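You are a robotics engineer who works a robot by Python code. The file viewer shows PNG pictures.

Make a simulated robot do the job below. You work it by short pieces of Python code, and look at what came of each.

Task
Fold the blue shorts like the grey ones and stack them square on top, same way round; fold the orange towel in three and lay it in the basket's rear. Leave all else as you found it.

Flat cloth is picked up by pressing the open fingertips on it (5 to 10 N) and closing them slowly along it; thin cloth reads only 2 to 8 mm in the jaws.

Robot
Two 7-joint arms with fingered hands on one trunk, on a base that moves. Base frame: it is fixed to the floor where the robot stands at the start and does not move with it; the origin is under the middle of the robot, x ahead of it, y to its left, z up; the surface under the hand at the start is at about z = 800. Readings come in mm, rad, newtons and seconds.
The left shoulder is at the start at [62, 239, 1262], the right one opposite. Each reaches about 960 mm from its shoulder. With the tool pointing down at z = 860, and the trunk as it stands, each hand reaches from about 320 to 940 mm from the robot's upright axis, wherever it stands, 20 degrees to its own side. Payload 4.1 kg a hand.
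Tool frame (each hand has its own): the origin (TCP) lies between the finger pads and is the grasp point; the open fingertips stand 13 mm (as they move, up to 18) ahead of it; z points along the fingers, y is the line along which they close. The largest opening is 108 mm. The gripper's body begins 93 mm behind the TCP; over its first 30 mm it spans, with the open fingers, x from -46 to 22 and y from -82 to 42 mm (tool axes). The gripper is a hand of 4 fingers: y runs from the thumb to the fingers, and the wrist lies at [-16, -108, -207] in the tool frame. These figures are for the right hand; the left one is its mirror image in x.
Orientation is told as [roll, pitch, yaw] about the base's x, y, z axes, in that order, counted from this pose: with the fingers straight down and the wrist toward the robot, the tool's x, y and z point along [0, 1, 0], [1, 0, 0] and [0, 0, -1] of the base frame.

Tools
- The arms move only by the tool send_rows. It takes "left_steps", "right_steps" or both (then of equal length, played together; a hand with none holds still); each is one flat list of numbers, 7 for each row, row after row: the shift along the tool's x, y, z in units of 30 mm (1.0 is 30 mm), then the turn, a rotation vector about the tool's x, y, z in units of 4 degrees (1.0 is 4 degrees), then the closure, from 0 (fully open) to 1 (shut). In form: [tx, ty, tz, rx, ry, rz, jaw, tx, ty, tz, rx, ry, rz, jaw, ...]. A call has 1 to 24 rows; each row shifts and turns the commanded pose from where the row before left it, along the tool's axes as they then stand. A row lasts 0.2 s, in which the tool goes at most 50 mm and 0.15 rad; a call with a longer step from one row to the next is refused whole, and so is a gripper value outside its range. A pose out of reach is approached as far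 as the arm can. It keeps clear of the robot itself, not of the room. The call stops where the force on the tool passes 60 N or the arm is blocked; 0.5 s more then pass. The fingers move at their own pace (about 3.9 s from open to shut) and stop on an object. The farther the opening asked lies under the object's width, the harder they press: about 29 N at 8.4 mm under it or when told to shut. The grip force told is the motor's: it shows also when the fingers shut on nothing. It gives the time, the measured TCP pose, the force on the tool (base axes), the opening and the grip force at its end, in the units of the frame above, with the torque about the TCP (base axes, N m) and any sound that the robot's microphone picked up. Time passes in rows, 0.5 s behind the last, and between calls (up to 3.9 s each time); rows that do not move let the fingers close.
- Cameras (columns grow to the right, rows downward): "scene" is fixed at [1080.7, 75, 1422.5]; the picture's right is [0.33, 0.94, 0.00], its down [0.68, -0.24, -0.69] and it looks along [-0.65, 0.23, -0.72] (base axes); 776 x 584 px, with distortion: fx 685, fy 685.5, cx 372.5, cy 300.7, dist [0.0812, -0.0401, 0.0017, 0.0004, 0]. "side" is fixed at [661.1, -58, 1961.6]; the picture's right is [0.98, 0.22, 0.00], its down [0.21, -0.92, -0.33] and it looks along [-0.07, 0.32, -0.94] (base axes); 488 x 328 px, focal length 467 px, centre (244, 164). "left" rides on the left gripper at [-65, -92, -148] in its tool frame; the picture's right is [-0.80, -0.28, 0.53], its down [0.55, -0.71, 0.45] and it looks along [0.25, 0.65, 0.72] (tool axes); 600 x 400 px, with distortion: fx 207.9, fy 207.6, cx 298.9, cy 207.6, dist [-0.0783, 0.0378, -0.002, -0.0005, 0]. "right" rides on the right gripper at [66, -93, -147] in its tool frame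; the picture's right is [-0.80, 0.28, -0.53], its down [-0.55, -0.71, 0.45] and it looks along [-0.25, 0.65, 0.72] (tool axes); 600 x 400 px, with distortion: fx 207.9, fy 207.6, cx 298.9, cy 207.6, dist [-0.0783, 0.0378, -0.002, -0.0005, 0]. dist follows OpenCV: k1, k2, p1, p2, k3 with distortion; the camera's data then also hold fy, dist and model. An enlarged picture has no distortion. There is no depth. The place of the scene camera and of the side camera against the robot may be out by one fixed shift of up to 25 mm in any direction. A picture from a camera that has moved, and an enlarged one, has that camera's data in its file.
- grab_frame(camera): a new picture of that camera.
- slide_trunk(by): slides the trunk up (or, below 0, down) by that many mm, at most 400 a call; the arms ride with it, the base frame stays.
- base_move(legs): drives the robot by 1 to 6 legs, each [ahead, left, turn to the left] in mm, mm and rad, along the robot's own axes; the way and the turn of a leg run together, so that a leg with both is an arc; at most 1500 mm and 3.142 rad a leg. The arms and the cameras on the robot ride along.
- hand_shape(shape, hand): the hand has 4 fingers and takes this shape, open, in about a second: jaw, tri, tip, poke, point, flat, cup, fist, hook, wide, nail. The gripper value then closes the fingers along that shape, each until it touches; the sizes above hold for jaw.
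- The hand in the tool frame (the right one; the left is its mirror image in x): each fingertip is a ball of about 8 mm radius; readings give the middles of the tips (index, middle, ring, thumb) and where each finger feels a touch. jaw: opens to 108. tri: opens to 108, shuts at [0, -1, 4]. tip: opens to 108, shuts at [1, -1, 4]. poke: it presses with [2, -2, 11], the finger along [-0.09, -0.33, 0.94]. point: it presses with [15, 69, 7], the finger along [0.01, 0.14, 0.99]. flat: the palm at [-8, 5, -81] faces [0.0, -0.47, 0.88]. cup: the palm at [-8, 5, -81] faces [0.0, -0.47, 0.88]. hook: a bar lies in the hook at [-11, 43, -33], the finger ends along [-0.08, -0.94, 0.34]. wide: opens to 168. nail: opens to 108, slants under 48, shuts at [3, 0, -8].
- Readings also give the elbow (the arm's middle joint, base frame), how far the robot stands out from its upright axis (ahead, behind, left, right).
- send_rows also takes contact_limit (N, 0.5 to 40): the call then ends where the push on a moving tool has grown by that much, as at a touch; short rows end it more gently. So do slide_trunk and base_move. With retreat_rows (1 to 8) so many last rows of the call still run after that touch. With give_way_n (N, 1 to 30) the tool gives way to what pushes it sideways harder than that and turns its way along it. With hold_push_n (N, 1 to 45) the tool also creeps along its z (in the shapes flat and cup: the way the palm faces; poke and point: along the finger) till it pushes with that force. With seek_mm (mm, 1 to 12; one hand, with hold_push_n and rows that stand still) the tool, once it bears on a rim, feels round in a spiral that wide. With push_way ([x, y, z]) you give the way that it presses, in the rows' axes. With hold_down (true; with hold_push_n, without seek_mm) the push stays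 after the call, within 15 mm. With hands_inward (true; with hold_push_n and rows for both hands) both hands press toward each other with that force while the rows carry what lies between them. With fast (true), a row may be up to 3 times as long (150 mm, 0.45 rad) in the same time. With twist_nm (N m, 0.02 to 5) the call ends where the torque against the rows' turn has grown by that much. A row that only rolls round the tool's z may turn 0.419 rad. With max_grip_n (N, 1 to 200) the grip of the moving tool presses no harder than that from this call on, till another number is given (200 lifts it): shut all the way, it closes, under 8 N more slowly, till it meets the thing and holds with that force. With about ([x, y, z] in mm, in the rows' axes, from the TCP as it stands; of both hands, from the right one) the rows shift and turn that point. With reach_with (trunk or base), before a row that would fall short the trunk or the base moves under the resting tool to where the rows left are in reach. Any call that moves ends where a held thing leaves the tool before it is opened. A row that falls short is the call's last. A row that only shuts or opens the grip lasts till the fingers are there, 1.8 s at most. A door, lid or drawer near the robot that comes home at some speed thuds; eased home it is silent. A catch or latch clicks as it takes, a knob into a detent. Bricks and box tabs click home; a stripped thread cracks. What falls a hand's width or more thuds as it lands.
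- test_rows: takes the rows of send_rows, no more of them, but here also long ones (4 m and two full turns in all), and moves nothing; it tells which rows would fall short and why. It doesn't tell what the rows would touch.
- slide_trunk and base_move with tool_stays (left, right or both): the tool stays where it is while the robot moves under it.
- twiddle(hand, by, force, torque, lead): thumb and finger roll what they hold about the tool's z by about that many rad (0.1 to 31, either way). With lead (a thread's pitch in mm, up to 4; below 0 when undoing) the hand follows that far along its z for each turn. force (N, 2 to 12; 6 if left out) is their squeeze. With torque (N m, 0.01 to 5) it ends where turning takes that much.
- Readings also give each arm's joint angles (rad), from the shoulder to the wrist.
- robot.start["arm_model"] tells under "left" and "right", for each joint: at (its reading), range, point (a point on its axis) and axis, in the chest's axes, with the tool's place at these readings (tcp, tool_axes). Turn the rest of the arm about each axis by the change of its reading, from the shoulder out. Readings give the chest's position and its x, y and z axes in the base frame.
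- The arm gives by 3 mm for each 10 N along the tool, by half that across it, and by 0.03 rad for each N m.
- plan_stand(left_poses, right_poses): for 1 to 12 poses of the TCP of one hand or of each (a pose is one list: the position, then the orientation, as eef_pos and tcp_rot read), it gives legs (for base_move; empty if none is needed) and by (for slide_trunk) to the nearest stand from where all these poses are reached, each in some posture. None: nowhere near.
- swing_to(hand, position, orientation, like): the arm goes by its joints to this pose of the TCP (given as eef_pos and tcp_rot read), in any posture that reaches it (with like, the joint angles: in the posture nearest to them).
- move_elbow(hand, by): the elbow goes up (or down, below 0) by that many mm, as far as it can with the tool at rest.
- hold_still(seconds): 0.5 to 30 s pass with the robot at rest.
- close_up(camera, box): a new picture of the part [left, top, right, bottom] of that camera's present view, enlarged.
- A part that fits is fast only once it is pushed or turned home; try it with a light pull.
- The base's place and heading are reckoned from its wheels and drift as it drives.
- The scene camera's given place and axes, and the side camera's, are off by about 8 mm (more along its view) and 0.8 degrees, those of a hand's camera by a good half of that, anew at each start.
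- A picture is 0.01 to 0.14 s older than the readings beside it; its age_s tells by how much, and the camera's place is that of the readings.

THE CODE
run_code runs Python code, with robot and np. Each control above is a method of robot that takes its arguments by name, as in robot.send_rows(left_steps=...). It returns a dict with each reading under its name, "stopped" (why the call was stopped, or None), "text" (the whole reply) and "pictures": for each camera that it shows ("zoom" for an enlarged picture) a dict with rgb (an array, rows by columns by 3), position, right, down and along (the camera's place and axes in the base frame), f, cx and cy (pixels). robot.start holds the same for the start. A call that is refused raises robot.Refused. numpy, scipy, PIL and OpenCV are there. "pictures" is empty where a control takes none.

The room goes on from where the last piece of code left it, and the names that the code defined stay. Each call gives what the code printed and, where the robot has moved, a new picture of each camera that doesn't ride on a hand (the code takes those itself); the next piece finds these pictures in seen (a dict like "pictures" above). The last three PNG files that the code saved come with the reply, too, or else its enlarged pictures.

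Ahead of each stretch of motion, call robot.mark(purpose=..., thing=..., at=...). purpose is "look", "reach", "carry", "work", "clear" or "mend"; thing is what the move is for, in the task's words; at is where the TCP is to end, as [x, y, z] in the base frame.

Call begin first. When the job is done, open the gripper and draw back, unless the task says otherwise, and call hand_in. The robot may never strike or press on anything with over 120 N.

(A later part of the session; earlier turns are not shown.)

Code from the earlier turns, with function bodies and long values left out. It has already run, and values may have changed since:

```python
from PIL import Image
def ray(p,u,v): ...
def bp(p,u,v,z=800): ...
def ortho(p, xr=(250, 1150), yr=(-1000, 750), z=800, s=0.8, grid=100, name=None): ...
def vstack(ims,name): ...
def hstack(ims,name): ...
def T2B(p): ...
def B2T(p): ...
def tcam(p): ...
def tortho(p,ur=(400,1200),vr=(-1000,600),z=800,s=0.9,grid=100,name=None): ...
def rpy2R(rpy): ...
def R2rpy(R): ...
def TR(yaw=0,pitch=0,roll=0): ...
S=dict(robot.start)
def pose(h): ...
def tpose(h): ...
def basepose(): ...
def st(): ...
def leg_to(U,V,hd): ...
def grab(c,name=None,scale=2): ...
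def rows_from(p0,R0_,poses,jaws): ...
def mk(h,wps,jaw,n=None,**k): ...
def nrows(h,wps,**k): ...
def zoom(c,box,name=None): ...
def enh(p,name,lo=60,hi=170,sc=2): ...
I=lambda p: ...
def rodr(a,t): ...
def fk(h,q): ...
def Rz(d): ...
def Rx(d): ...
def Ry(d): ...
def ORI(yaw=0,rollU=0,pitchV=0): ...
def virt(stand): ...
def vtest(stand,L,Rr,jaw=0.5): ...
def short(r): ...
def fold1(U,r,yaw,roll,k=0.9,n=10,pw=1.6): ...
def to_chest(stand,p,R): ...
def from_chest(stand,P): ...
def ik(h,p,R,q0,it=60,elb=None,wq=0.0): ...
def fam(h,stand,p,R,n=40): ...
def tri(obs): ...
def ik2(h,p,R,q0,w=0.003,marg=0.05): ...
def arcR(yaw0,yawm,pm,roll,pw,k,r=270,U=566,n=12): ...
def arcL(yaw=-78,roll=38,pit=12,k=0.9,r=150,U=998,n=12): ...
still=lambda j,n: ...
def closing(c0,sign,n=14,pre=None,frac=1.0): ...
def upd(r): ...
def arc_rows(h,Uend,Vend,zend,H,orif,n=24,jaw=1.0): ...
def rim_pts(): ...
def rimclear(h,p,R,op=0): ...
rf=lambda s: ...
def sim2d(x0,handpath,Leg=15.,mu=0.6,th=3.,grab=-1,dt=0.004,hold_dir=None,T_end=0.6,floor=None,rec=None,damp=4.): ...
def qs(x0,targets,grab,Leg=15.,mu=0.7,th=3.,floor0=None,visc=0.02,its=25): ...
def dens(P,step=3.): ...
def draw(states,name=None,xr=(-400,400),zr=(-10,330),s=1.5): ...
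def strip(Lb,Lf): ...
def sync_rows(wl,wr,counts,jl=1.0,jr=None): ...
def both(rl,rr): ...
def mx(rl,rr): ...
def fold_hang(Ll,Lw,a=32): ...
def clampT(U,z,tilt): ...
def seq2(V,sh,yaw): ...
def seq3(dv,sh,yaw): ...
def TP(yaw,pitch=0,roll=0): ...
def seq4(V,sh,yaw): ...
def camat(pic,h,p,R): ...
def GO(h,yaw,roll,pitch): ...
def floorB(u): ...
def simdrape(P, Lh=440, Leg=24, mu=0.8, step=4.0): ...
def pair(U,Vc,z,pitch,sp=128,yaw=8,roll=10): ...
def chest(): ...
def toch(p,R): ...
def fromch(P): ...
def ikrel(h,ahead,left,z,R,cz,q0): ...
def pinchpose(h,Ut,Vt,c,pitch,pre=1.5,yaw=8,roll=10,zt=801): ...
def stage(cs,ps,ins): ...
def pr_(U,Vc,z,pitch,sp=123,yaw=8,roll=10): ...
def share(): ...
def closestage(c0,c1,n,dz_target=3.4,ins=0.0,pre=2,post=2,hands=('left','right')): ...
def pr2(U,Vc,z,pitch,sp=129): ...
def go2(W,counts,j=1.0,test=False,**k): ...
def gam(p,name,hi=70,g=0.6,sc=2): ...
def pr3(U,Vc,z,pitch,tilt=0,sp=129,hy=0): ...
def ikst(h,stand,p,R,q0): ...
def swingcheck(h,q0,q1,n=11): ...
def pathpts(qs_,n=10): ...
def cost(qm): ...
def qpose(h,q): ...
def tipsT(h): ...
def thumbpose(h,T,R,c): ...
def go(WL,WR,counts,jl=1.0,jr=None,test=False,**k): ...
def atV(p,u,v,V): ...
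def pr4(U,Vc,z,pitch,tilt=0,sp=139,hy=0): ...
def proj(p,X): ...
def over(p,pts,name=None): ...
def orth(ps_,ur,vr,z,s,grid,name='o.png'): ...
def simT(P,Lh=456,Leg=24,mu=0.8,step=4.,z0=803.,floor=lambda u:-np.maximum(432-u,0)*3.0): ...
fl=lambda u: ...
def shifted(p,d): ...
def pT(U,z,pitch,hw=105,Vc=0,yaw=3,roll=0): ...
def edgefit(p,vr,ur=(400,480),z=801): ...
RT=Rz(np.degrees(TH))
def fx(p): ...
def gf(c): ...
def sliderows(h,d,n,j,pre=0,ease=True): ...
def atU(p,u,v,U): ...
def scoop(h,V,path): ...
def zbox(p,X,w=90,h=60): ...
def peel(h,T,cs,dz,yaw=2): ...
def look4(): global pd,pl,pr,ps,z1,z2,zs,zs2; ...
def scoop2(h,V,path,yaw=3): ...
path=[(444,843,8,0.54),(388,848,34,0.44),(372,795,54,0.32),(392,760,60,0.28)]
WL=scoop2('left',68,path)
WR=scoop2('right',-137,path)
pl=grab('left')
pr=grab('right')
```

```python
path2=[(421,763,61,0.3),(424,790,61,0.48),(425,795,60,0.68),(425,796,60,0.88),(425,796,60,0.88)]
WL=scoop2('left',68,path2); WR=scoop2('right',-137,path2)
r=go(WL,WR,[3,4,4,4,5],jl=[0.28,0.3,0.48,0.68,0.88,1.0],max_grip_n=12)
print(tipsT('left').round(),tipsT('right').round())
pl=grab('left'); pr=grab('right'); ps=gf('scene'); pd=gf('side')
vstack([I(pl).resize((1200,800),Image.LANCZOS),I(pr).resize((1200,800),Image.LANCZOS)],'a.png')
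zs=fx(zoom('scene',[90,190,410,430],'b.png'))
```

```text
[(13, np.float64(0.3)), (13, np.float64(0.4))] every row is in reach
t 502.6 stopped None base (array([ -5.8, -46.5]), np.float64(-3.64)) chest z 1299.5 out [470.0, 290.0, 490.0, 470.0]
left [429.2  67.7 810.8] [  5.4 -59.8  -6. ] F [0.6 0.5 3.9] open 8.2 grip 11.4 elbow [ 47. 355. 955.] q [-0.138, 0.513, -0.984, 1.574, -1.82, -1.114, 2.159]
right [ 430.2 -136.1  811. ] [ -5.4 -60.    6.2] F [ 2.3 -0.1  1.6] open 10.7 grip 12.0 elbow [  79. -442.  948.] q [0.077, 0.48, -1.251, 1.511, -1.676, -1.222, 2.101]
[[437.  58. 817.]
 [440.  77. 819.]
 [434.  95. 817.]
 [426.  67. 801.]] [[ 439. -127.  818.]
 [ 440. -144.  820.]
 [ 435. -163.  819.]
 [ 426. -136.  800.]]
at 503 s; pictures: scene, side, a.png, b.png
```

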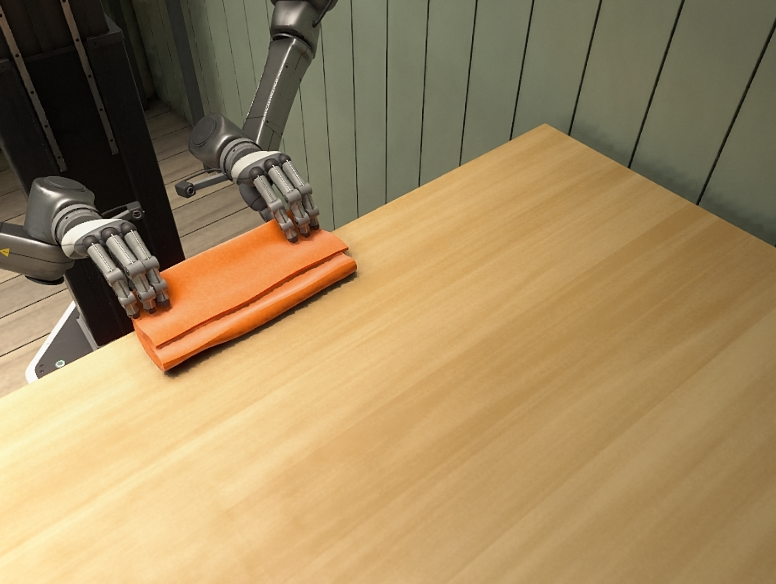

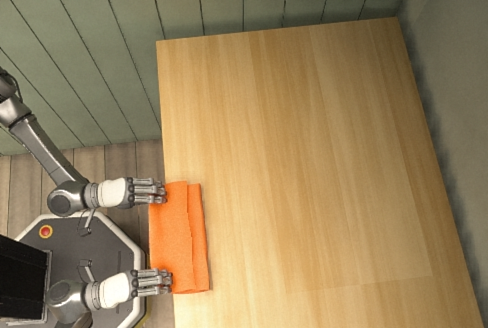

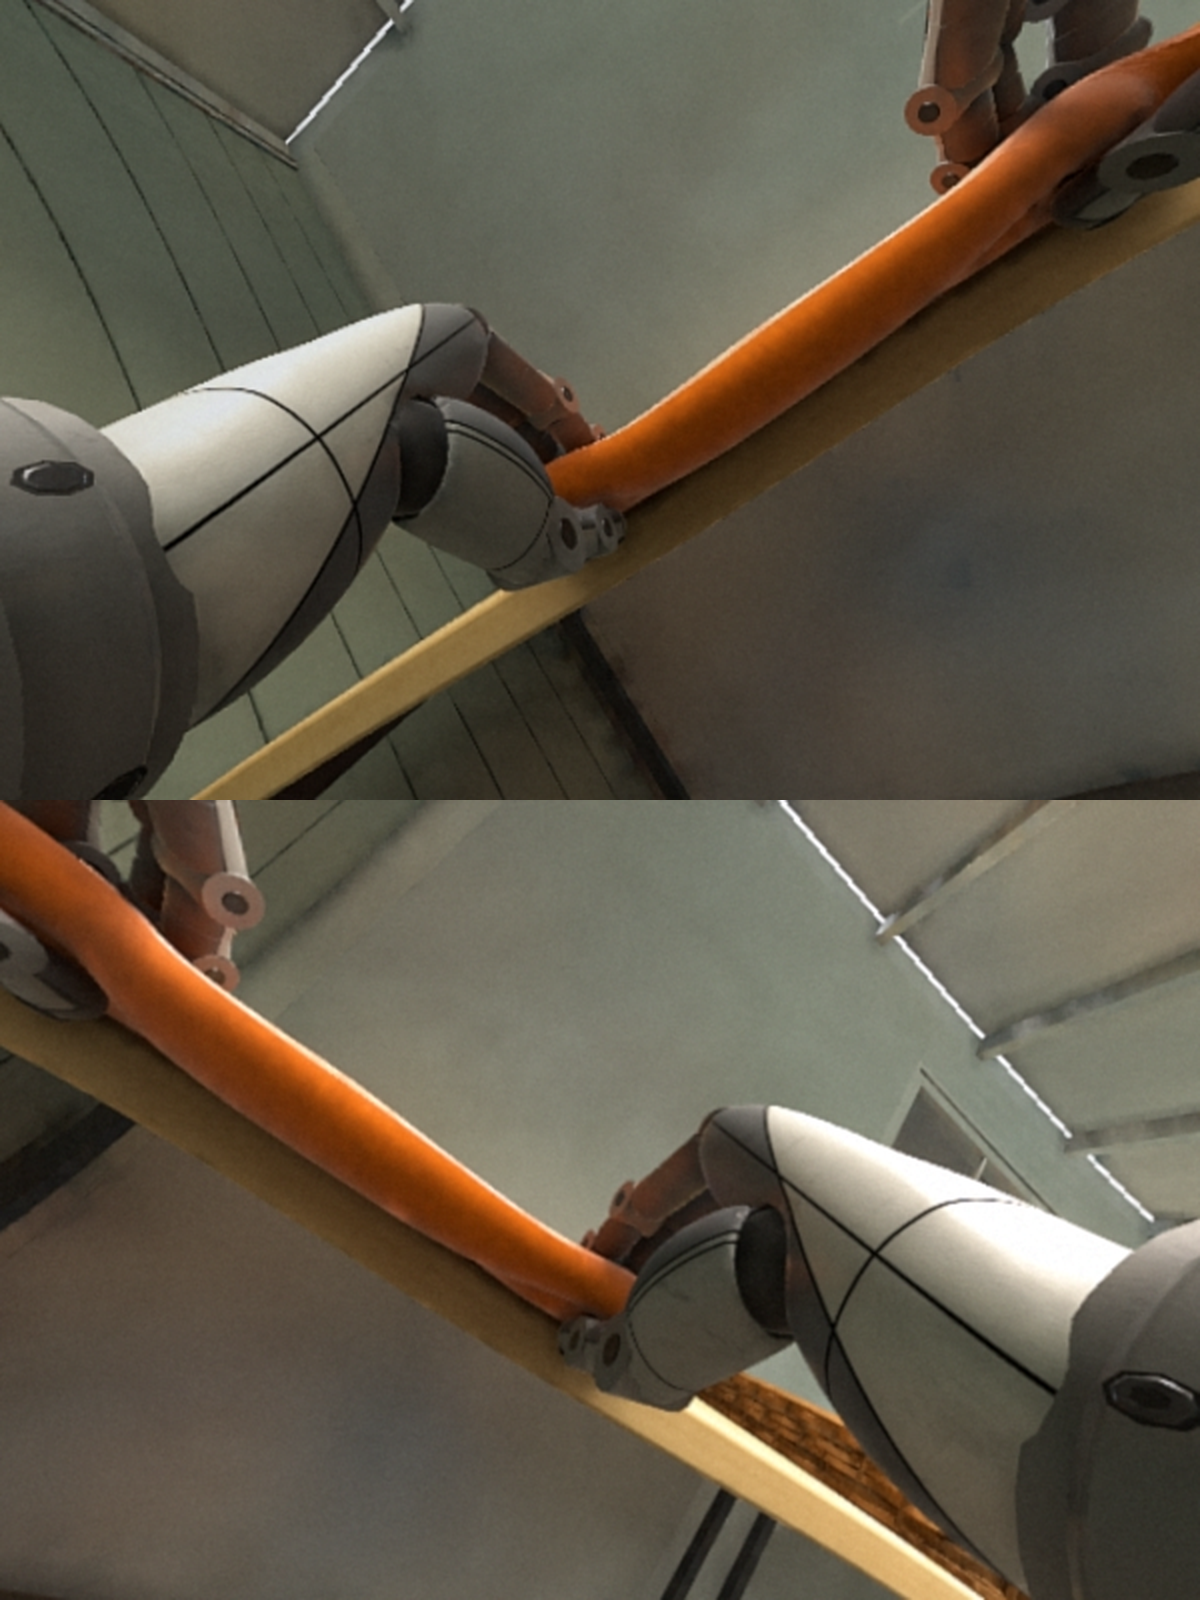

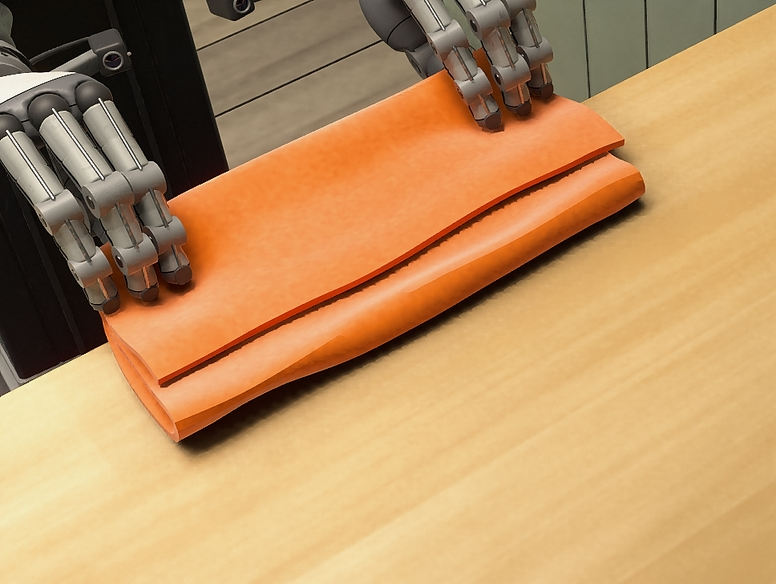

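```python
def pP(U,z,pitch,Vc=-34.2,hw=102,dU=0): return ([U+dU,Vc+hw,z],GO('left',3,0,pitch)),([U-dU,Vc-hw,z],GO('right',3,0,pitch))
# appliance corner from two earlier views
def camfrom(h,p,rpy,ref):
    R=RT@rpy2R(np.radians(rpy)); P0,R0_=pose(h); q=dict(ref)
    q['position']=T2B(p)+R@(R0_.T@(np.array(ref['position'])-P0))
    for k in ('right','down','along'): q[k]=R@(R0_.T@np.array(ref[k]))
    return q
cl=camfrom('left',[787.5,-569.7,965.6],[-12,14.3,-3.6],pl); cr=camfrom('right',[640.9,-799.9,1000],[9.5,19.5,4.2],pr)
print('appliance corner',tri([(cl,785/2,78/2),(cr,840/2,242/2)]))
stand=(120,-635,0,1300)
seq=[pP(750,1030,35,-665),pP(1010,950,35,-696),pP(1005,912,35,-696),pP(950,885,32,-696),pP(906,828,30,-696),pP(850,880,25,-696)]
for h,i in (('left',0),('right',1)):
    q=np.array(S[h+'_joint angles'])
    for w in seq:
        q,e,el=ikst(h,stand,w[i][0],w[i][1],q); print('  ',w[i][0],q,e,el)
print(short(vtest(stand,[w[0] for w in seq],[w[1] for w in seq],1.0)))
robot.mark(purpose='carry',thing='orange towel',at=T2B([906,-696,828]).tolist())
r=go2([pP(432,850,56),pP(458,905,50),pP(530,980,42),pP(625,1030,35,-70)],[3,3,4,5])
pl=grab('left'); pr=grab('right'); ps=gf('scene'); pd=gf('side')
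```

```text
appliance corner (array([1217.7, -997. ,  772.6]), [6.2, 6.2])
   [750, -563, 1030] [ 0.57  0.51 -0.99  2.04 -0.41 -1.36  1.21] 0.0 [ 438. -273. 1023.]
   [1010, -594, 950] [ 0.96  0.22 -1.01  0.79 -0.42 -0.62  1.54] 0.0 [ 536. -420. 1097.]
   [1005, -594, 912] [ 0.94  0.18 -1.03  0.67 -0.56 -0.55  1.7 ] 0.0 [ 529. -432. 1088.]
   [950, -594, 885] [ 0.82  0.25 -1.05  0.96 -0.46 -0.71  1.56] 0.0 [ 505. -392. 1056.]
   [906, -594, 828] [ 0.72  0.25 -1.07  0.98 -0.55 -0.73  1.63] 0.0 [ 477. -383. 1028.]
   [850, -594, 880] [ 0.68  0.37 -1.08  1.42 -0.29 -1.01  1.39] 0.0 [ 472. -334. 1031.]
   [750, -767, 1030] [ 0.63  0.77 -1.1   2.12 -0.34 -1.33  1.42] 0.0 [  391. -1115.  1083.]
   [1010, -798, 950] [ 0.9   0.48 -1.06  0.97 -0.36 -0.55  1.59] 0.0 [  489. -1004.  1105.]
   [1005, -798, 912] [ 0.86  0.43 -1.04  0.86 -0.51 -0.48  1.69] 0.0 [ 482. -988. 1087.]
   [950, -798, 885] [ 0.76  0.51 -1.08  1.11 -0.42 -0.62  1.62] 0.0 [  452. -1024.  1069.]
   [906, -798, 828] [ 0.66  0.5  -1.08  1.13 -0.52 -0.63  1.68] 0.0 [  422. -1027.  1041.]
   [850, -798, 880] [ 0.66  0.67 -1.14  1.55 -0.24 -0.89  1.5 ] 0.0 [  410. -1083.  1069.]
every row is in reach
[(28, np.float64(2.0)), (28, np.float64(2.0))] every row is in reach
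t 506.2 stopped None base (array([ -5.8, -46.5]), np.float64(-3.64)) chest z 1299.2 out [670.0, 290.0, 420.0, 470.0]
left [ 624.5   31.  1030.2] [  1.9 -35.2  -3.3] F [-1.3  0.1  1.1] open 5.7 grip 11.8 elbow [244. 283. 966.] q [0.354, 0.36, -0.733, 2.086, -0.492, -1.297, 0.932]
right [ 625.1 -172.3 1029.3] [ -2.1 -34.7   3.9] F [1.  0.3 0.3] open 7.5 grip 11.5 elbow [ 244. -452. 1008.] q [0.489, 0.511, -0.88, 2.068, -0.37, -1.255, 1.086]
at 507 s; pictures: scene, side
```

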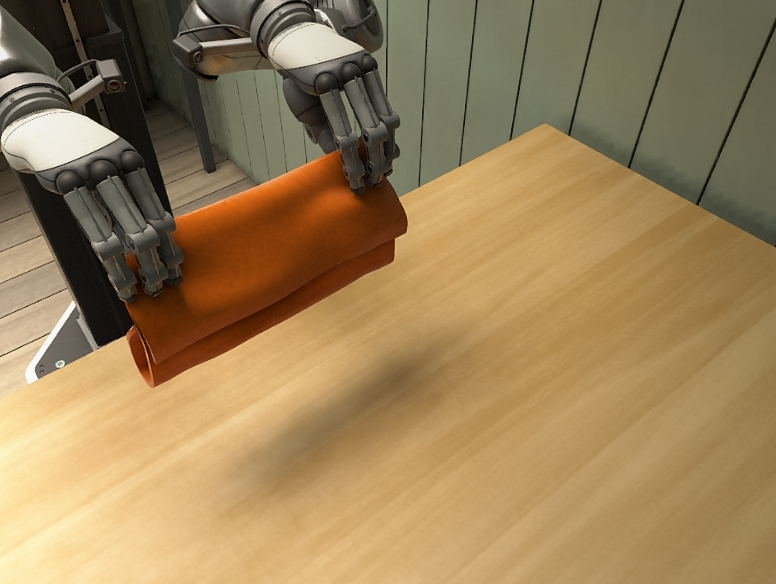

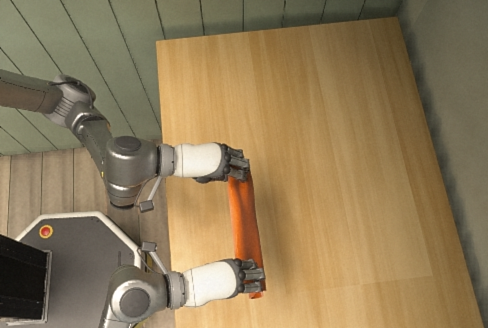

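```python
r=upd(robot.base_move(legs=[leg_to(115,-625,0)])); st()
pl=grab('left'); pr=grab('right')
vstack([I(pl).resize((1200,800),Image.LANCZOS),I(pr).resize((1200,800),Image.LANCZOS)],'a.png')
orth([pl,pr],(650,1200),(-980,-420),868,1.2,50)
```

```text
t 511.8 stopped None base (array([ 117.2, -641.3]), np.float64(0.83)) chest z 1299.1 out [670.0, 290.0, 420.0, 470.0]
left [ 742.7 -514.3 1029.1] [  2.2 -34.7   1. ] F [-1.4  0.1 -0.6] open 4.4 grip 12.0 elbow [ 344. -293.  966.] q [0.358, 0.36, -0.733, 2.086, -0.483, -1.304, 0.927]
right [ 759.5 -717.3 1028.5] [ -2.1 -34.7   8.3] F [0.6 0.2 0.5] open 7.5 grip 12.0 elbow [  401. -1025.  1008.] q [0.489, 0.511, -0.881, 2.066, -0.372, -1.253, 1.086]
at 512 s; pictures: scene, side, a.png, o.png
```

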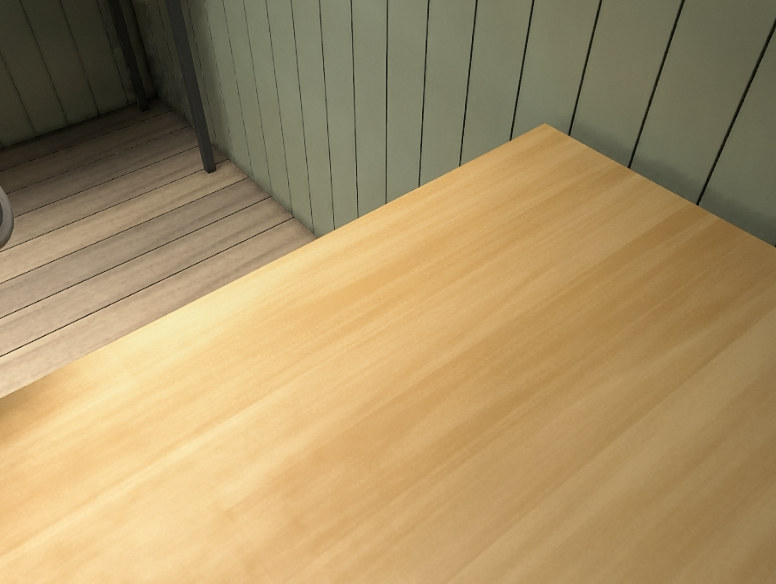

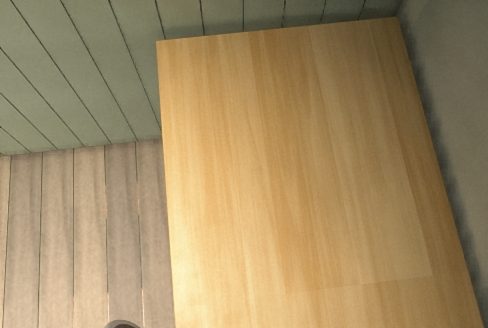

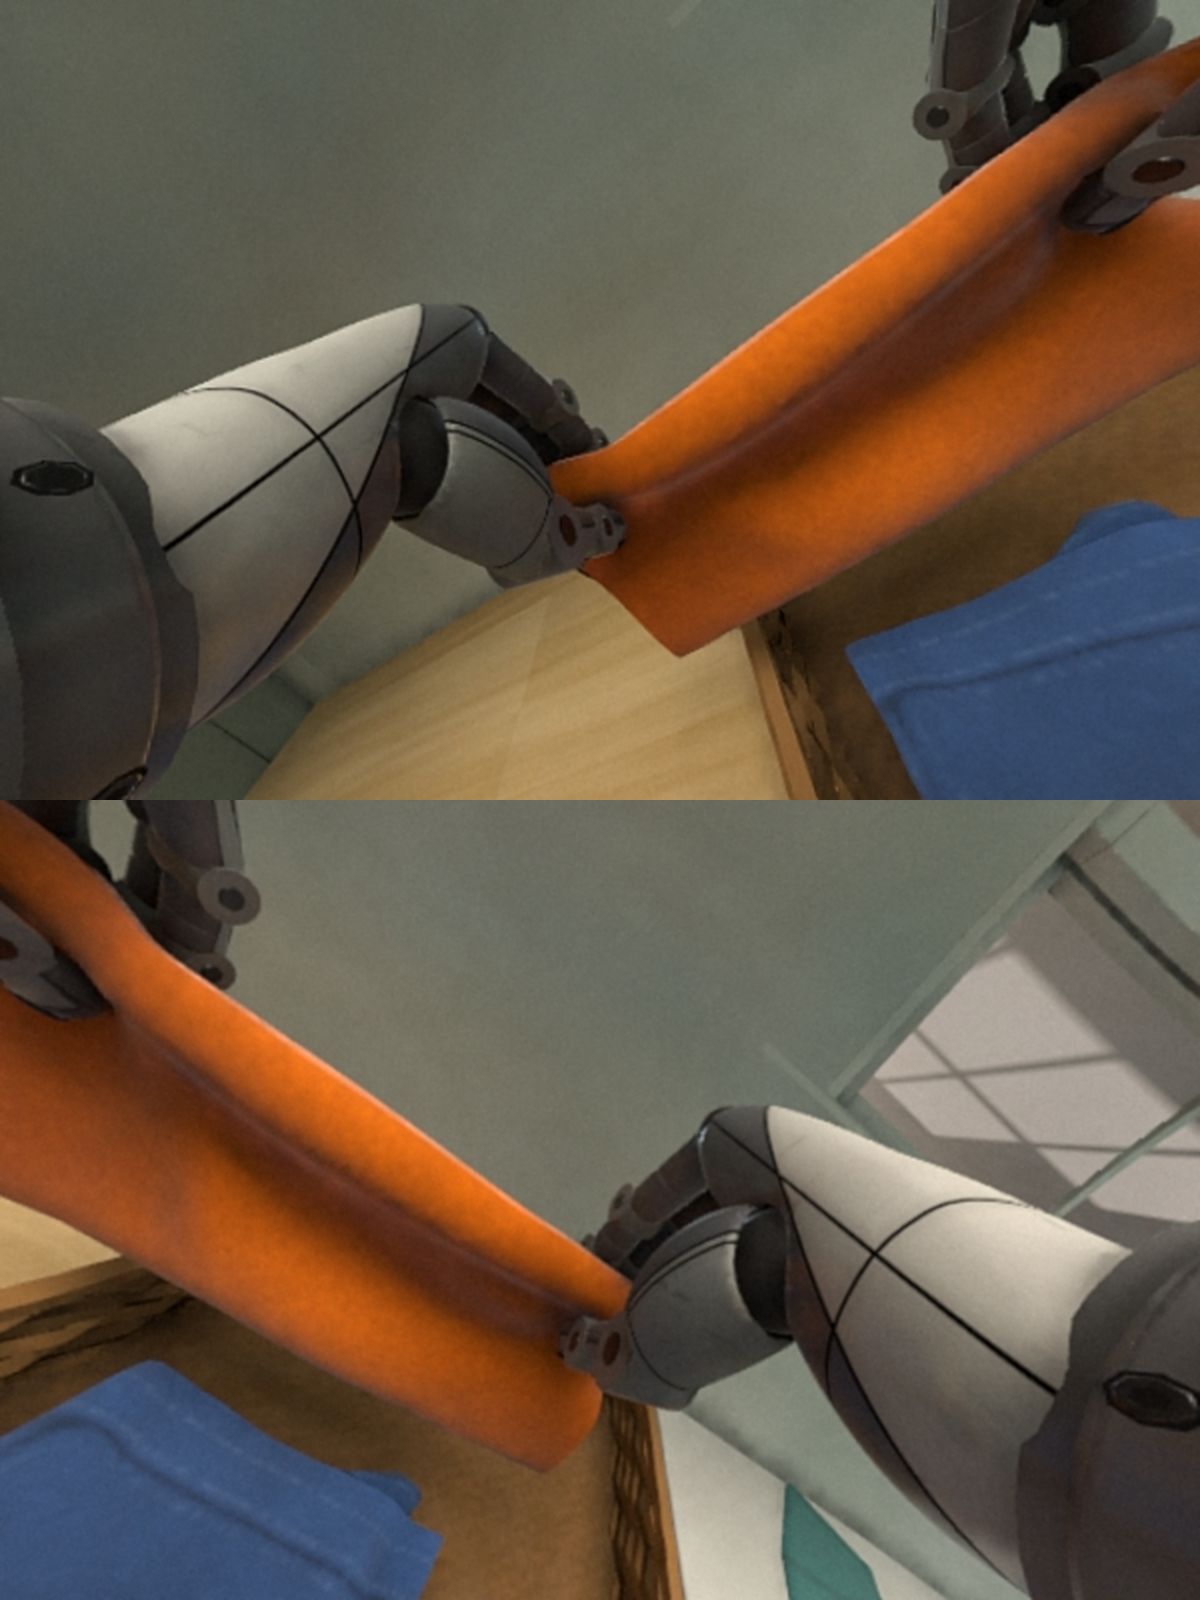

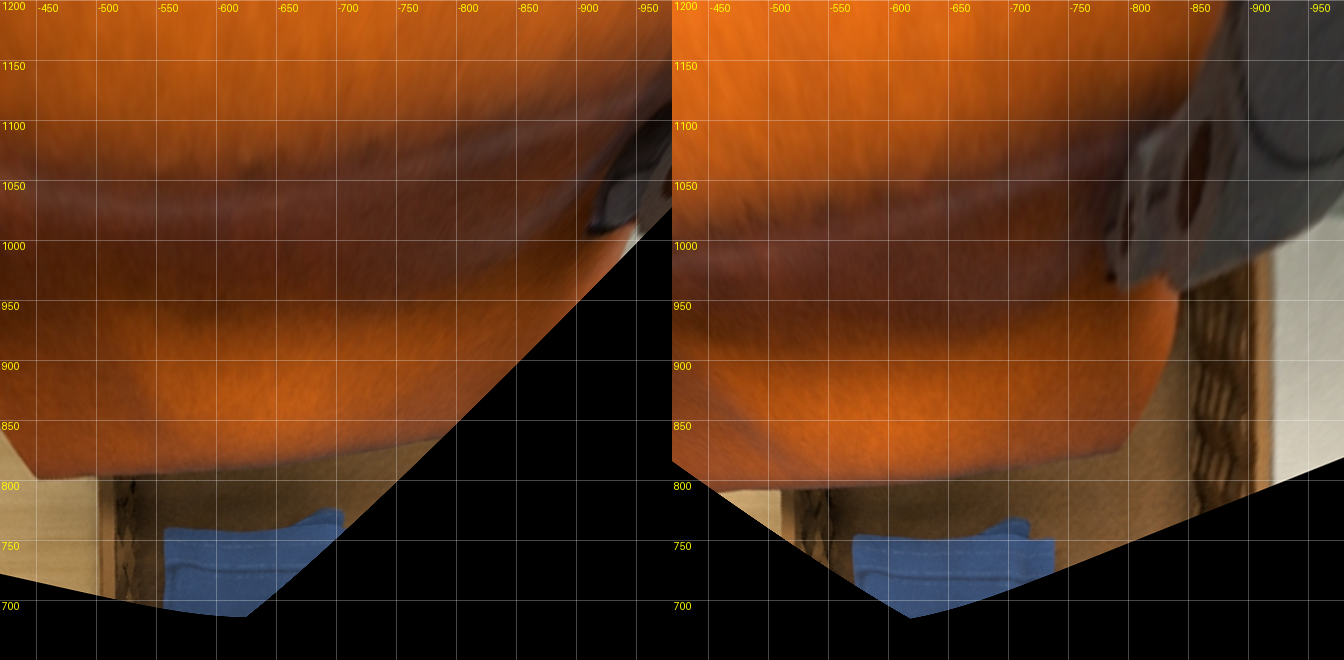

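```python
print('waist left corner',tri([(pl,847/2,648/2),(pr,158/2,562/2)]))
print('tip',tri([(pl,1160/2,505/2),(pr,421/2,697/2)]))
print('towel lower corners',B2T(bp(pl,680/2,657/2,925)).round(),B2T(bp(pr,543/2,672/2,925)).round())
for z in (838,):
    print([B2T(bp(pl,u/2,v/2,z)).round().tolist() for u,v in [(847,648),(1000,592),(922,799)]],[B2T(bp(pr,u/2,(v-800)/2,z)).round().tolist() for u,v in [(158,1362),(300,1455),(443,1535),(0,1437)]])
print('rims',[B2T(bp(pl,u/2,v/2,868)).round().tolist() for u,v in [(740,630),(790,799),(755,622),(815,799)]],[B2T(bp(pr,u/2,(v-800)/2,868)).round().tolist() for u,v in [(645,1408),(668,1599),(657,1410),(685,1599)]])
```

```text
waist left corner (array([ 793.9, -552.5,  816.8]), [2.6, 2.6])
tip (array([ 796.9, -727.7,  828.2]), [2.6, 2.6])
towel lower corners [ 746. -487.  925.] [ 766. -761.  925.]
[[781.0, -555.0, 838.0], [777.0, -641.0, 838.0], [707.0, -552.0, 838.0]] [[775.0, -562.0, 838.0], [771.0, -652.0, 838.0], [773.0, -748.0, 838.0], [728.0, -560.0, 838.0]]
rims [[799.0, -501.0, 868.0], [703.0, -504.0, 868.0], [800.0, -513.0, 868.0], [701.0, -515.0, 868.0]] [[977.0, -904.0, 868.0], [789.0, -904.0, 868.0], [988.0, -923.0, 868.0], [796.0, -921.0, 868.0]]
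at 512 s; pictures: none, as the robot has not moved
```

```python
robot.mark(purpose='carry',thing='orange towel',at=T2B([886,-713,828]).tolist())
W=[pP(880,1015,35,-680,dU=-3),pP(990,960,34,-713),pP(996,914,33,-713),pP(975,890,33,-713)]
go2(W+[pP(935,858,32,-713),pP(886,828,30,-713)],[6,6,3,3,3,4],test=True)
r=go2(W,[6,6,3,3])
pl=grab('left'); pr=grab('right')
vstack([I(pl).resize((1200,800),Image.LANCZOS),I(pr).resize((1200,800),Image.LANCZOS)],'a.png')
orth([pl,pr],(750,1100),(-950,-470),808,1.4,50)
```

```text
Traceback (most recent call last):
  File "code229", line 3, in <module>
    go2(W+[pP(935,858,32,-713),pP(886,828,30,-713)],[6,6,3,3,3,4],test=True)
    ~~~^^^^^^^^^^^^^^^^^^^^^^^^^^^^^^^^^^^^^^^^^^^^^^^^^^^^^^^^^^^^^^^^^^^^^
  File "code119", line 4, in go2
    rl,rr=sync_rows([w[0] for w in W],[w[1] for w in W],counts,j); t=short(robot.test_rows(**both(rl,rr))); print(mx(rl,rr),t)
                                                                           ~~~~~~~~~~~~~~~^^^^^^^^^^^^^^^
Refused: steps must be a list of 7 to 168 entries
at 512 s; pictures: none, as the robot has not moved
```

```python
go2(W+[pP(935,858,32,-713),pP(886,828,30,-713)],[4,4,3,3,3,4],test=True)
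r=go2(W,[6,6,3,3])
pl=grab('left'); pr=grab('right')
vstack([I(pl).resize((1200,800),Image.LANCZOS),I(pr).resize((1200,800),Image.LANCZOS)],'a.png')
orth([pl,pr],(750,1100),(-950,-470),808,1.4,50)
```

```text
[(40, np.float64(1.2)), (38, np.float64(1.2))] every row is in reach
[(27, np.float64(0.8)), (25, np.float64(0.8))] every row is in reach
t 516.8 stopped None base (array([ 117.2, -641.3]), np.float64(0.83)) chest z 1299.0 out [890.0, 290.0, 310.0, 420.0]
left [ 974.9 -611.4  890.6] [  2.1 -33.1  -3.6] F [-1.   0.6  1.3] open 4.4 grip 11.7 elbow [ 480. -422. 1045.] q [0.801, 0.093, -0.775, 0.799, -0.641, -0.593, 1.431]
right [ 974.6 -814.4  891.1] [ -1.7 -32.9   3.4] F [ 1.4 -0.3  0.2] open 7.4 grip 11.8 elbow [ 461. -971. 1032.] q [0.66, 0.387, -0.717, 1.059, -0.454, -0.524, 1.293]
at 517 s; pictures: scene, side, a.png, o.png
```

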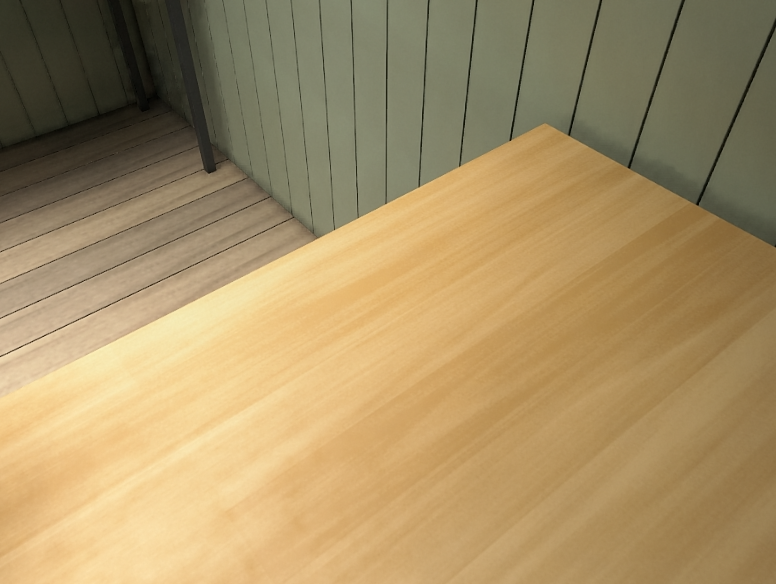

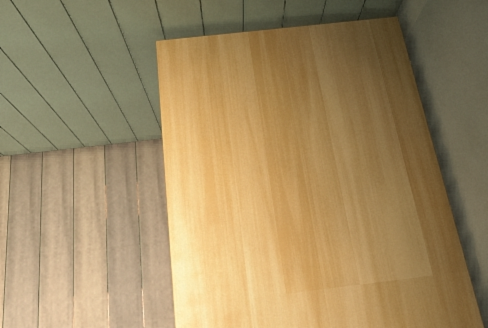

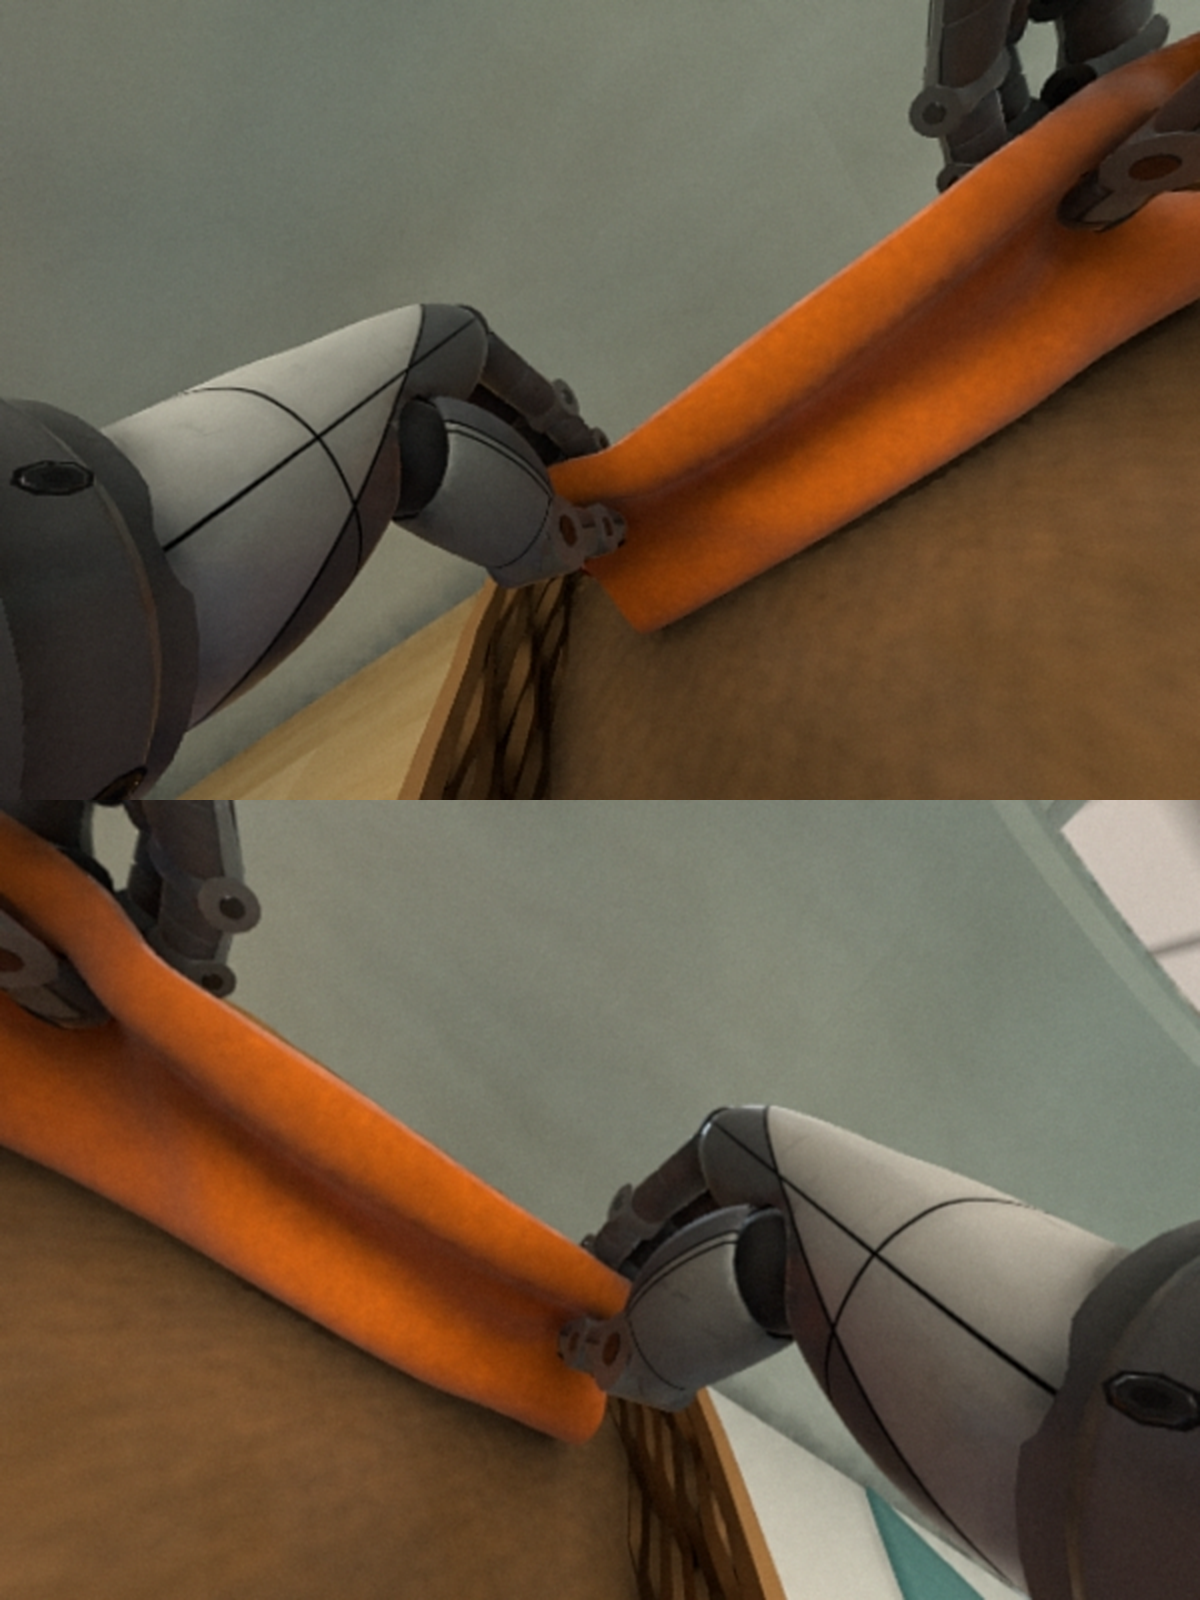

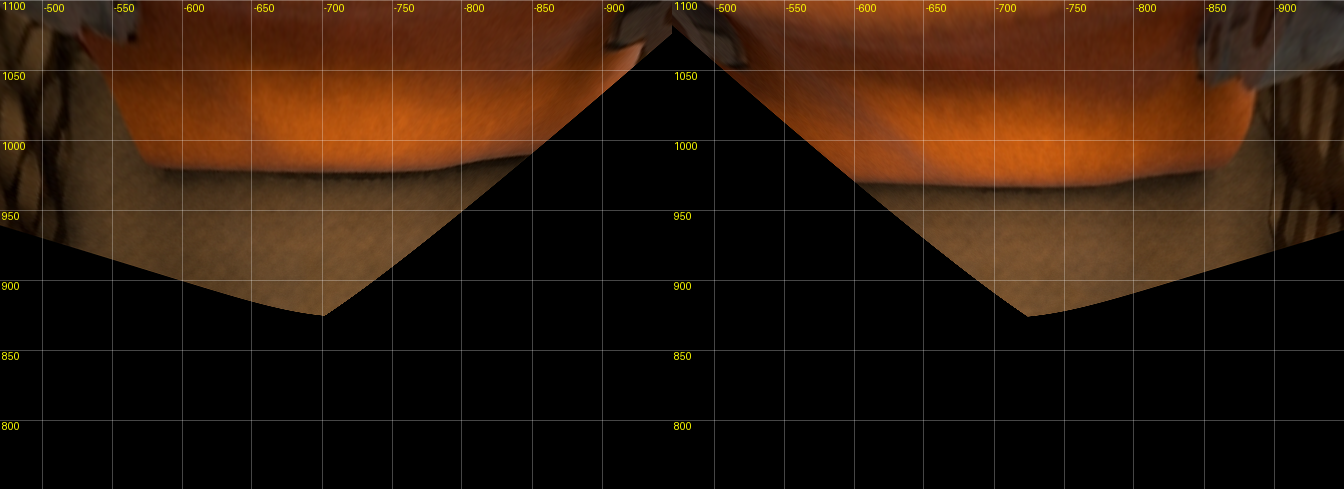

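```python
r=go2([pP(935,858,32,-712),pP(886,829,31,-711)],[3,5])
share()
pl=grab('left'); pr=grab('right')
vstack([I(pl).resize((1200,800),Image.LANCZOS),I(pr).resize((1200,800),Image.LANCZOS)],'a.png')
```

```text
[(19, np.float64(0.4)), (19, np.float64(0.3))] every row is in reach
t 519.1 stopped None base (array([ 117.2, -641.3]), np.float64(0.83)) chest z 1299.2 out [800.0, 290.0, 330.0, 440.0]
left [ 885.3 -608.8  830.9] [  1.5 -31.   -3.3] F [-1.1 -0.2  3.6] open 4.4 grip 11.9 elbow [ 415. -389.  989.] q [0.574, 0.138, -0.822, 1.063, -0.696, -0.703, 1.414]
right [ 885.8 -813.6  829.8] [ -1.8 -31.3   3.3] F [2.3 0.5 2.1] open 7.3 grip 12.4 elbow [ 389. -991.  986.] q [0.443, 0.398, -0.71, 1.251, -0.592, -0.585, 1.335]
left F [-1.1 -0.2  3.6] T [0.06 0.15 0.12] cop U -38 tips [[894.5, -618.5, 831.9], [895.4, -600.2, 832.0], [889.0, -580.7, 832.7], [876.4, -608.1, 822.6]] touch [False, False, False, False]
right F [2.3 0.5 2.1] T [ 0.21 -0.09 -0.06] cop U 30 tips [[894.8, -805.4, 830.7], [896.7, -821.9, 832.0], [892.4, -841.0, 832.2], [876.3, -815.1, 820.4]] touch [False, False, False, False]
at 519 s; pictures: scene, side, a.png
```

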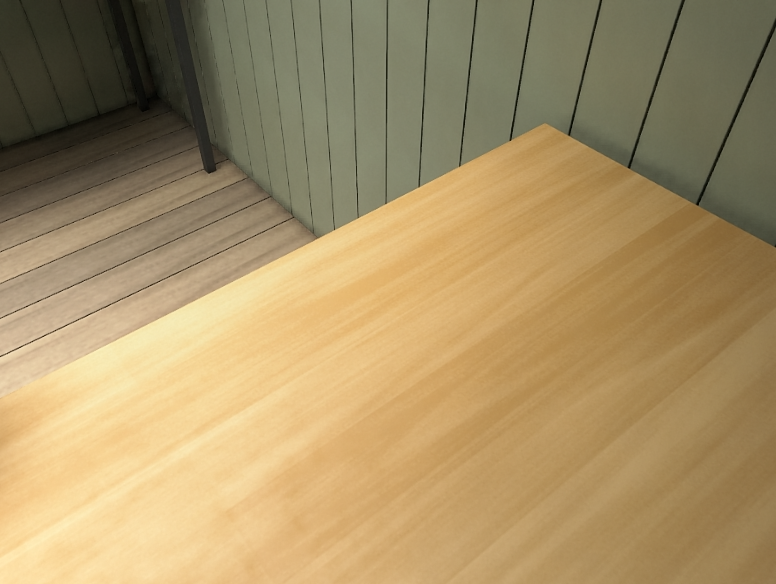

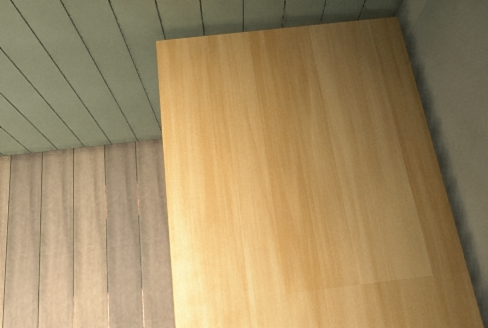

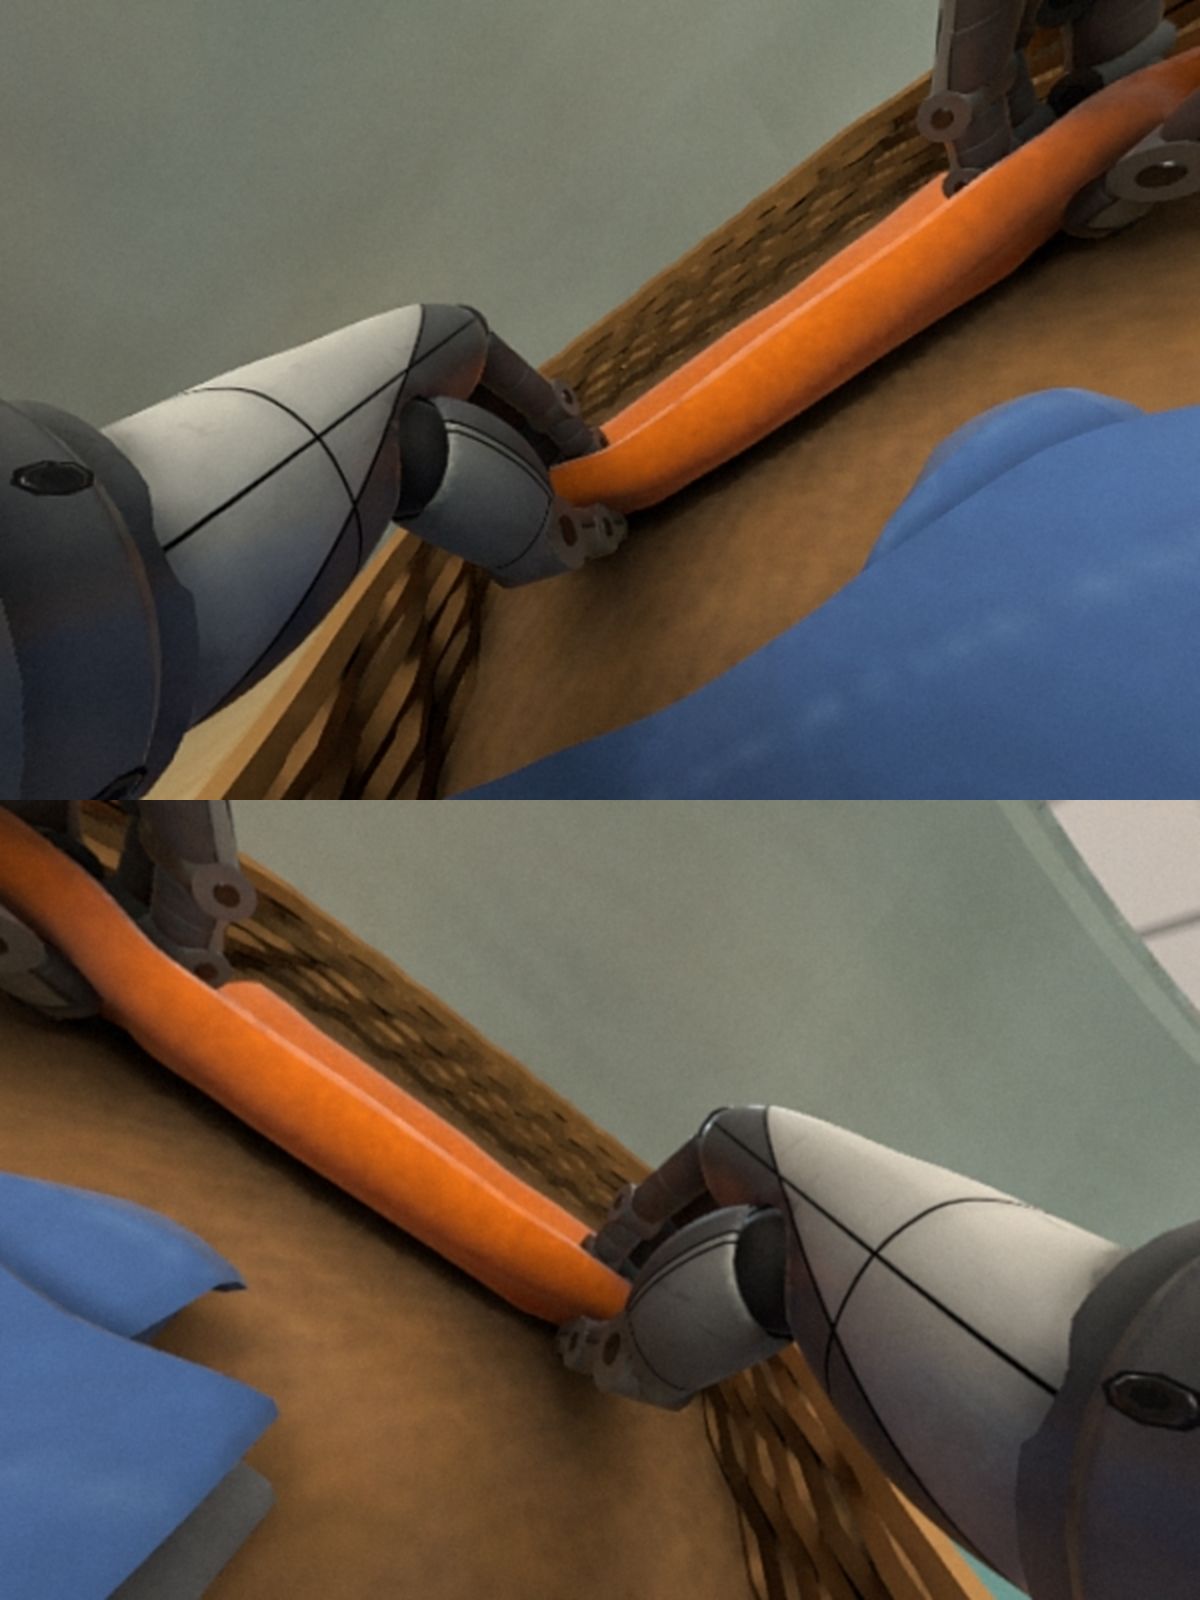

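```python
robot.mark(purpose='clear',thing='orange towel',at=T2B([800,-590,1030]).tolist())
path=[(873,823,28,0.76),(850,827,21,0.6),(842,870,14,0.5)]
WL=scoop2('left',-607,path)+[([815,-580,1020],GO('left',4,6,-12))]
WR=scoop2('right',-815,path)+[([815,-840,1020],GO('right',4,6,-12))]
r=go(WL,WR,[5,4,3,7],jl=[0.92,0.76,0.6,0.5,0.15])
pl=grab('left'); pr=grab('right')
vstack([I(pl).resize((1200,800),Image.LANCZOS),I(pr).resize((1200,800),Image.LANCZOS)],'a.png')
orth([pl,pr],(640,1100),(-950,-470),820,1.5,50)
```

```text
[(28, np.float64(3.8)), (28, np.float64(3.8))] every row is in reach
t 524.1 stopped None base (array([ 117.2, -641.3]), np.float64(0.83)) chest z 1299.3 out [790.0, 290.0, 360.0, 530.0]
left [ 815.7 -579.8 1018.6] [-6.7 12.  -4.2] F [-0.8  1.3 -1.9] open 93.5 grip 0.0 elbow [ 510. -345. 1090.] q [0.883, 0.309, -0.593, 1.62, 0.572, -1.693, 0.848]
right [ 815.8 -839.9 1019.5] [ 6.7 11.9  4.2] F [-1.4 -0.4  0.6] open 94.6 grip 0.0 elbow [  488. -1080.  1139.] q [0.826, 0.749, -0.656, 1.772, 0.867, -1.513, 0.869]
at 524 s; pictures: scene, side, a.png, o.png
```

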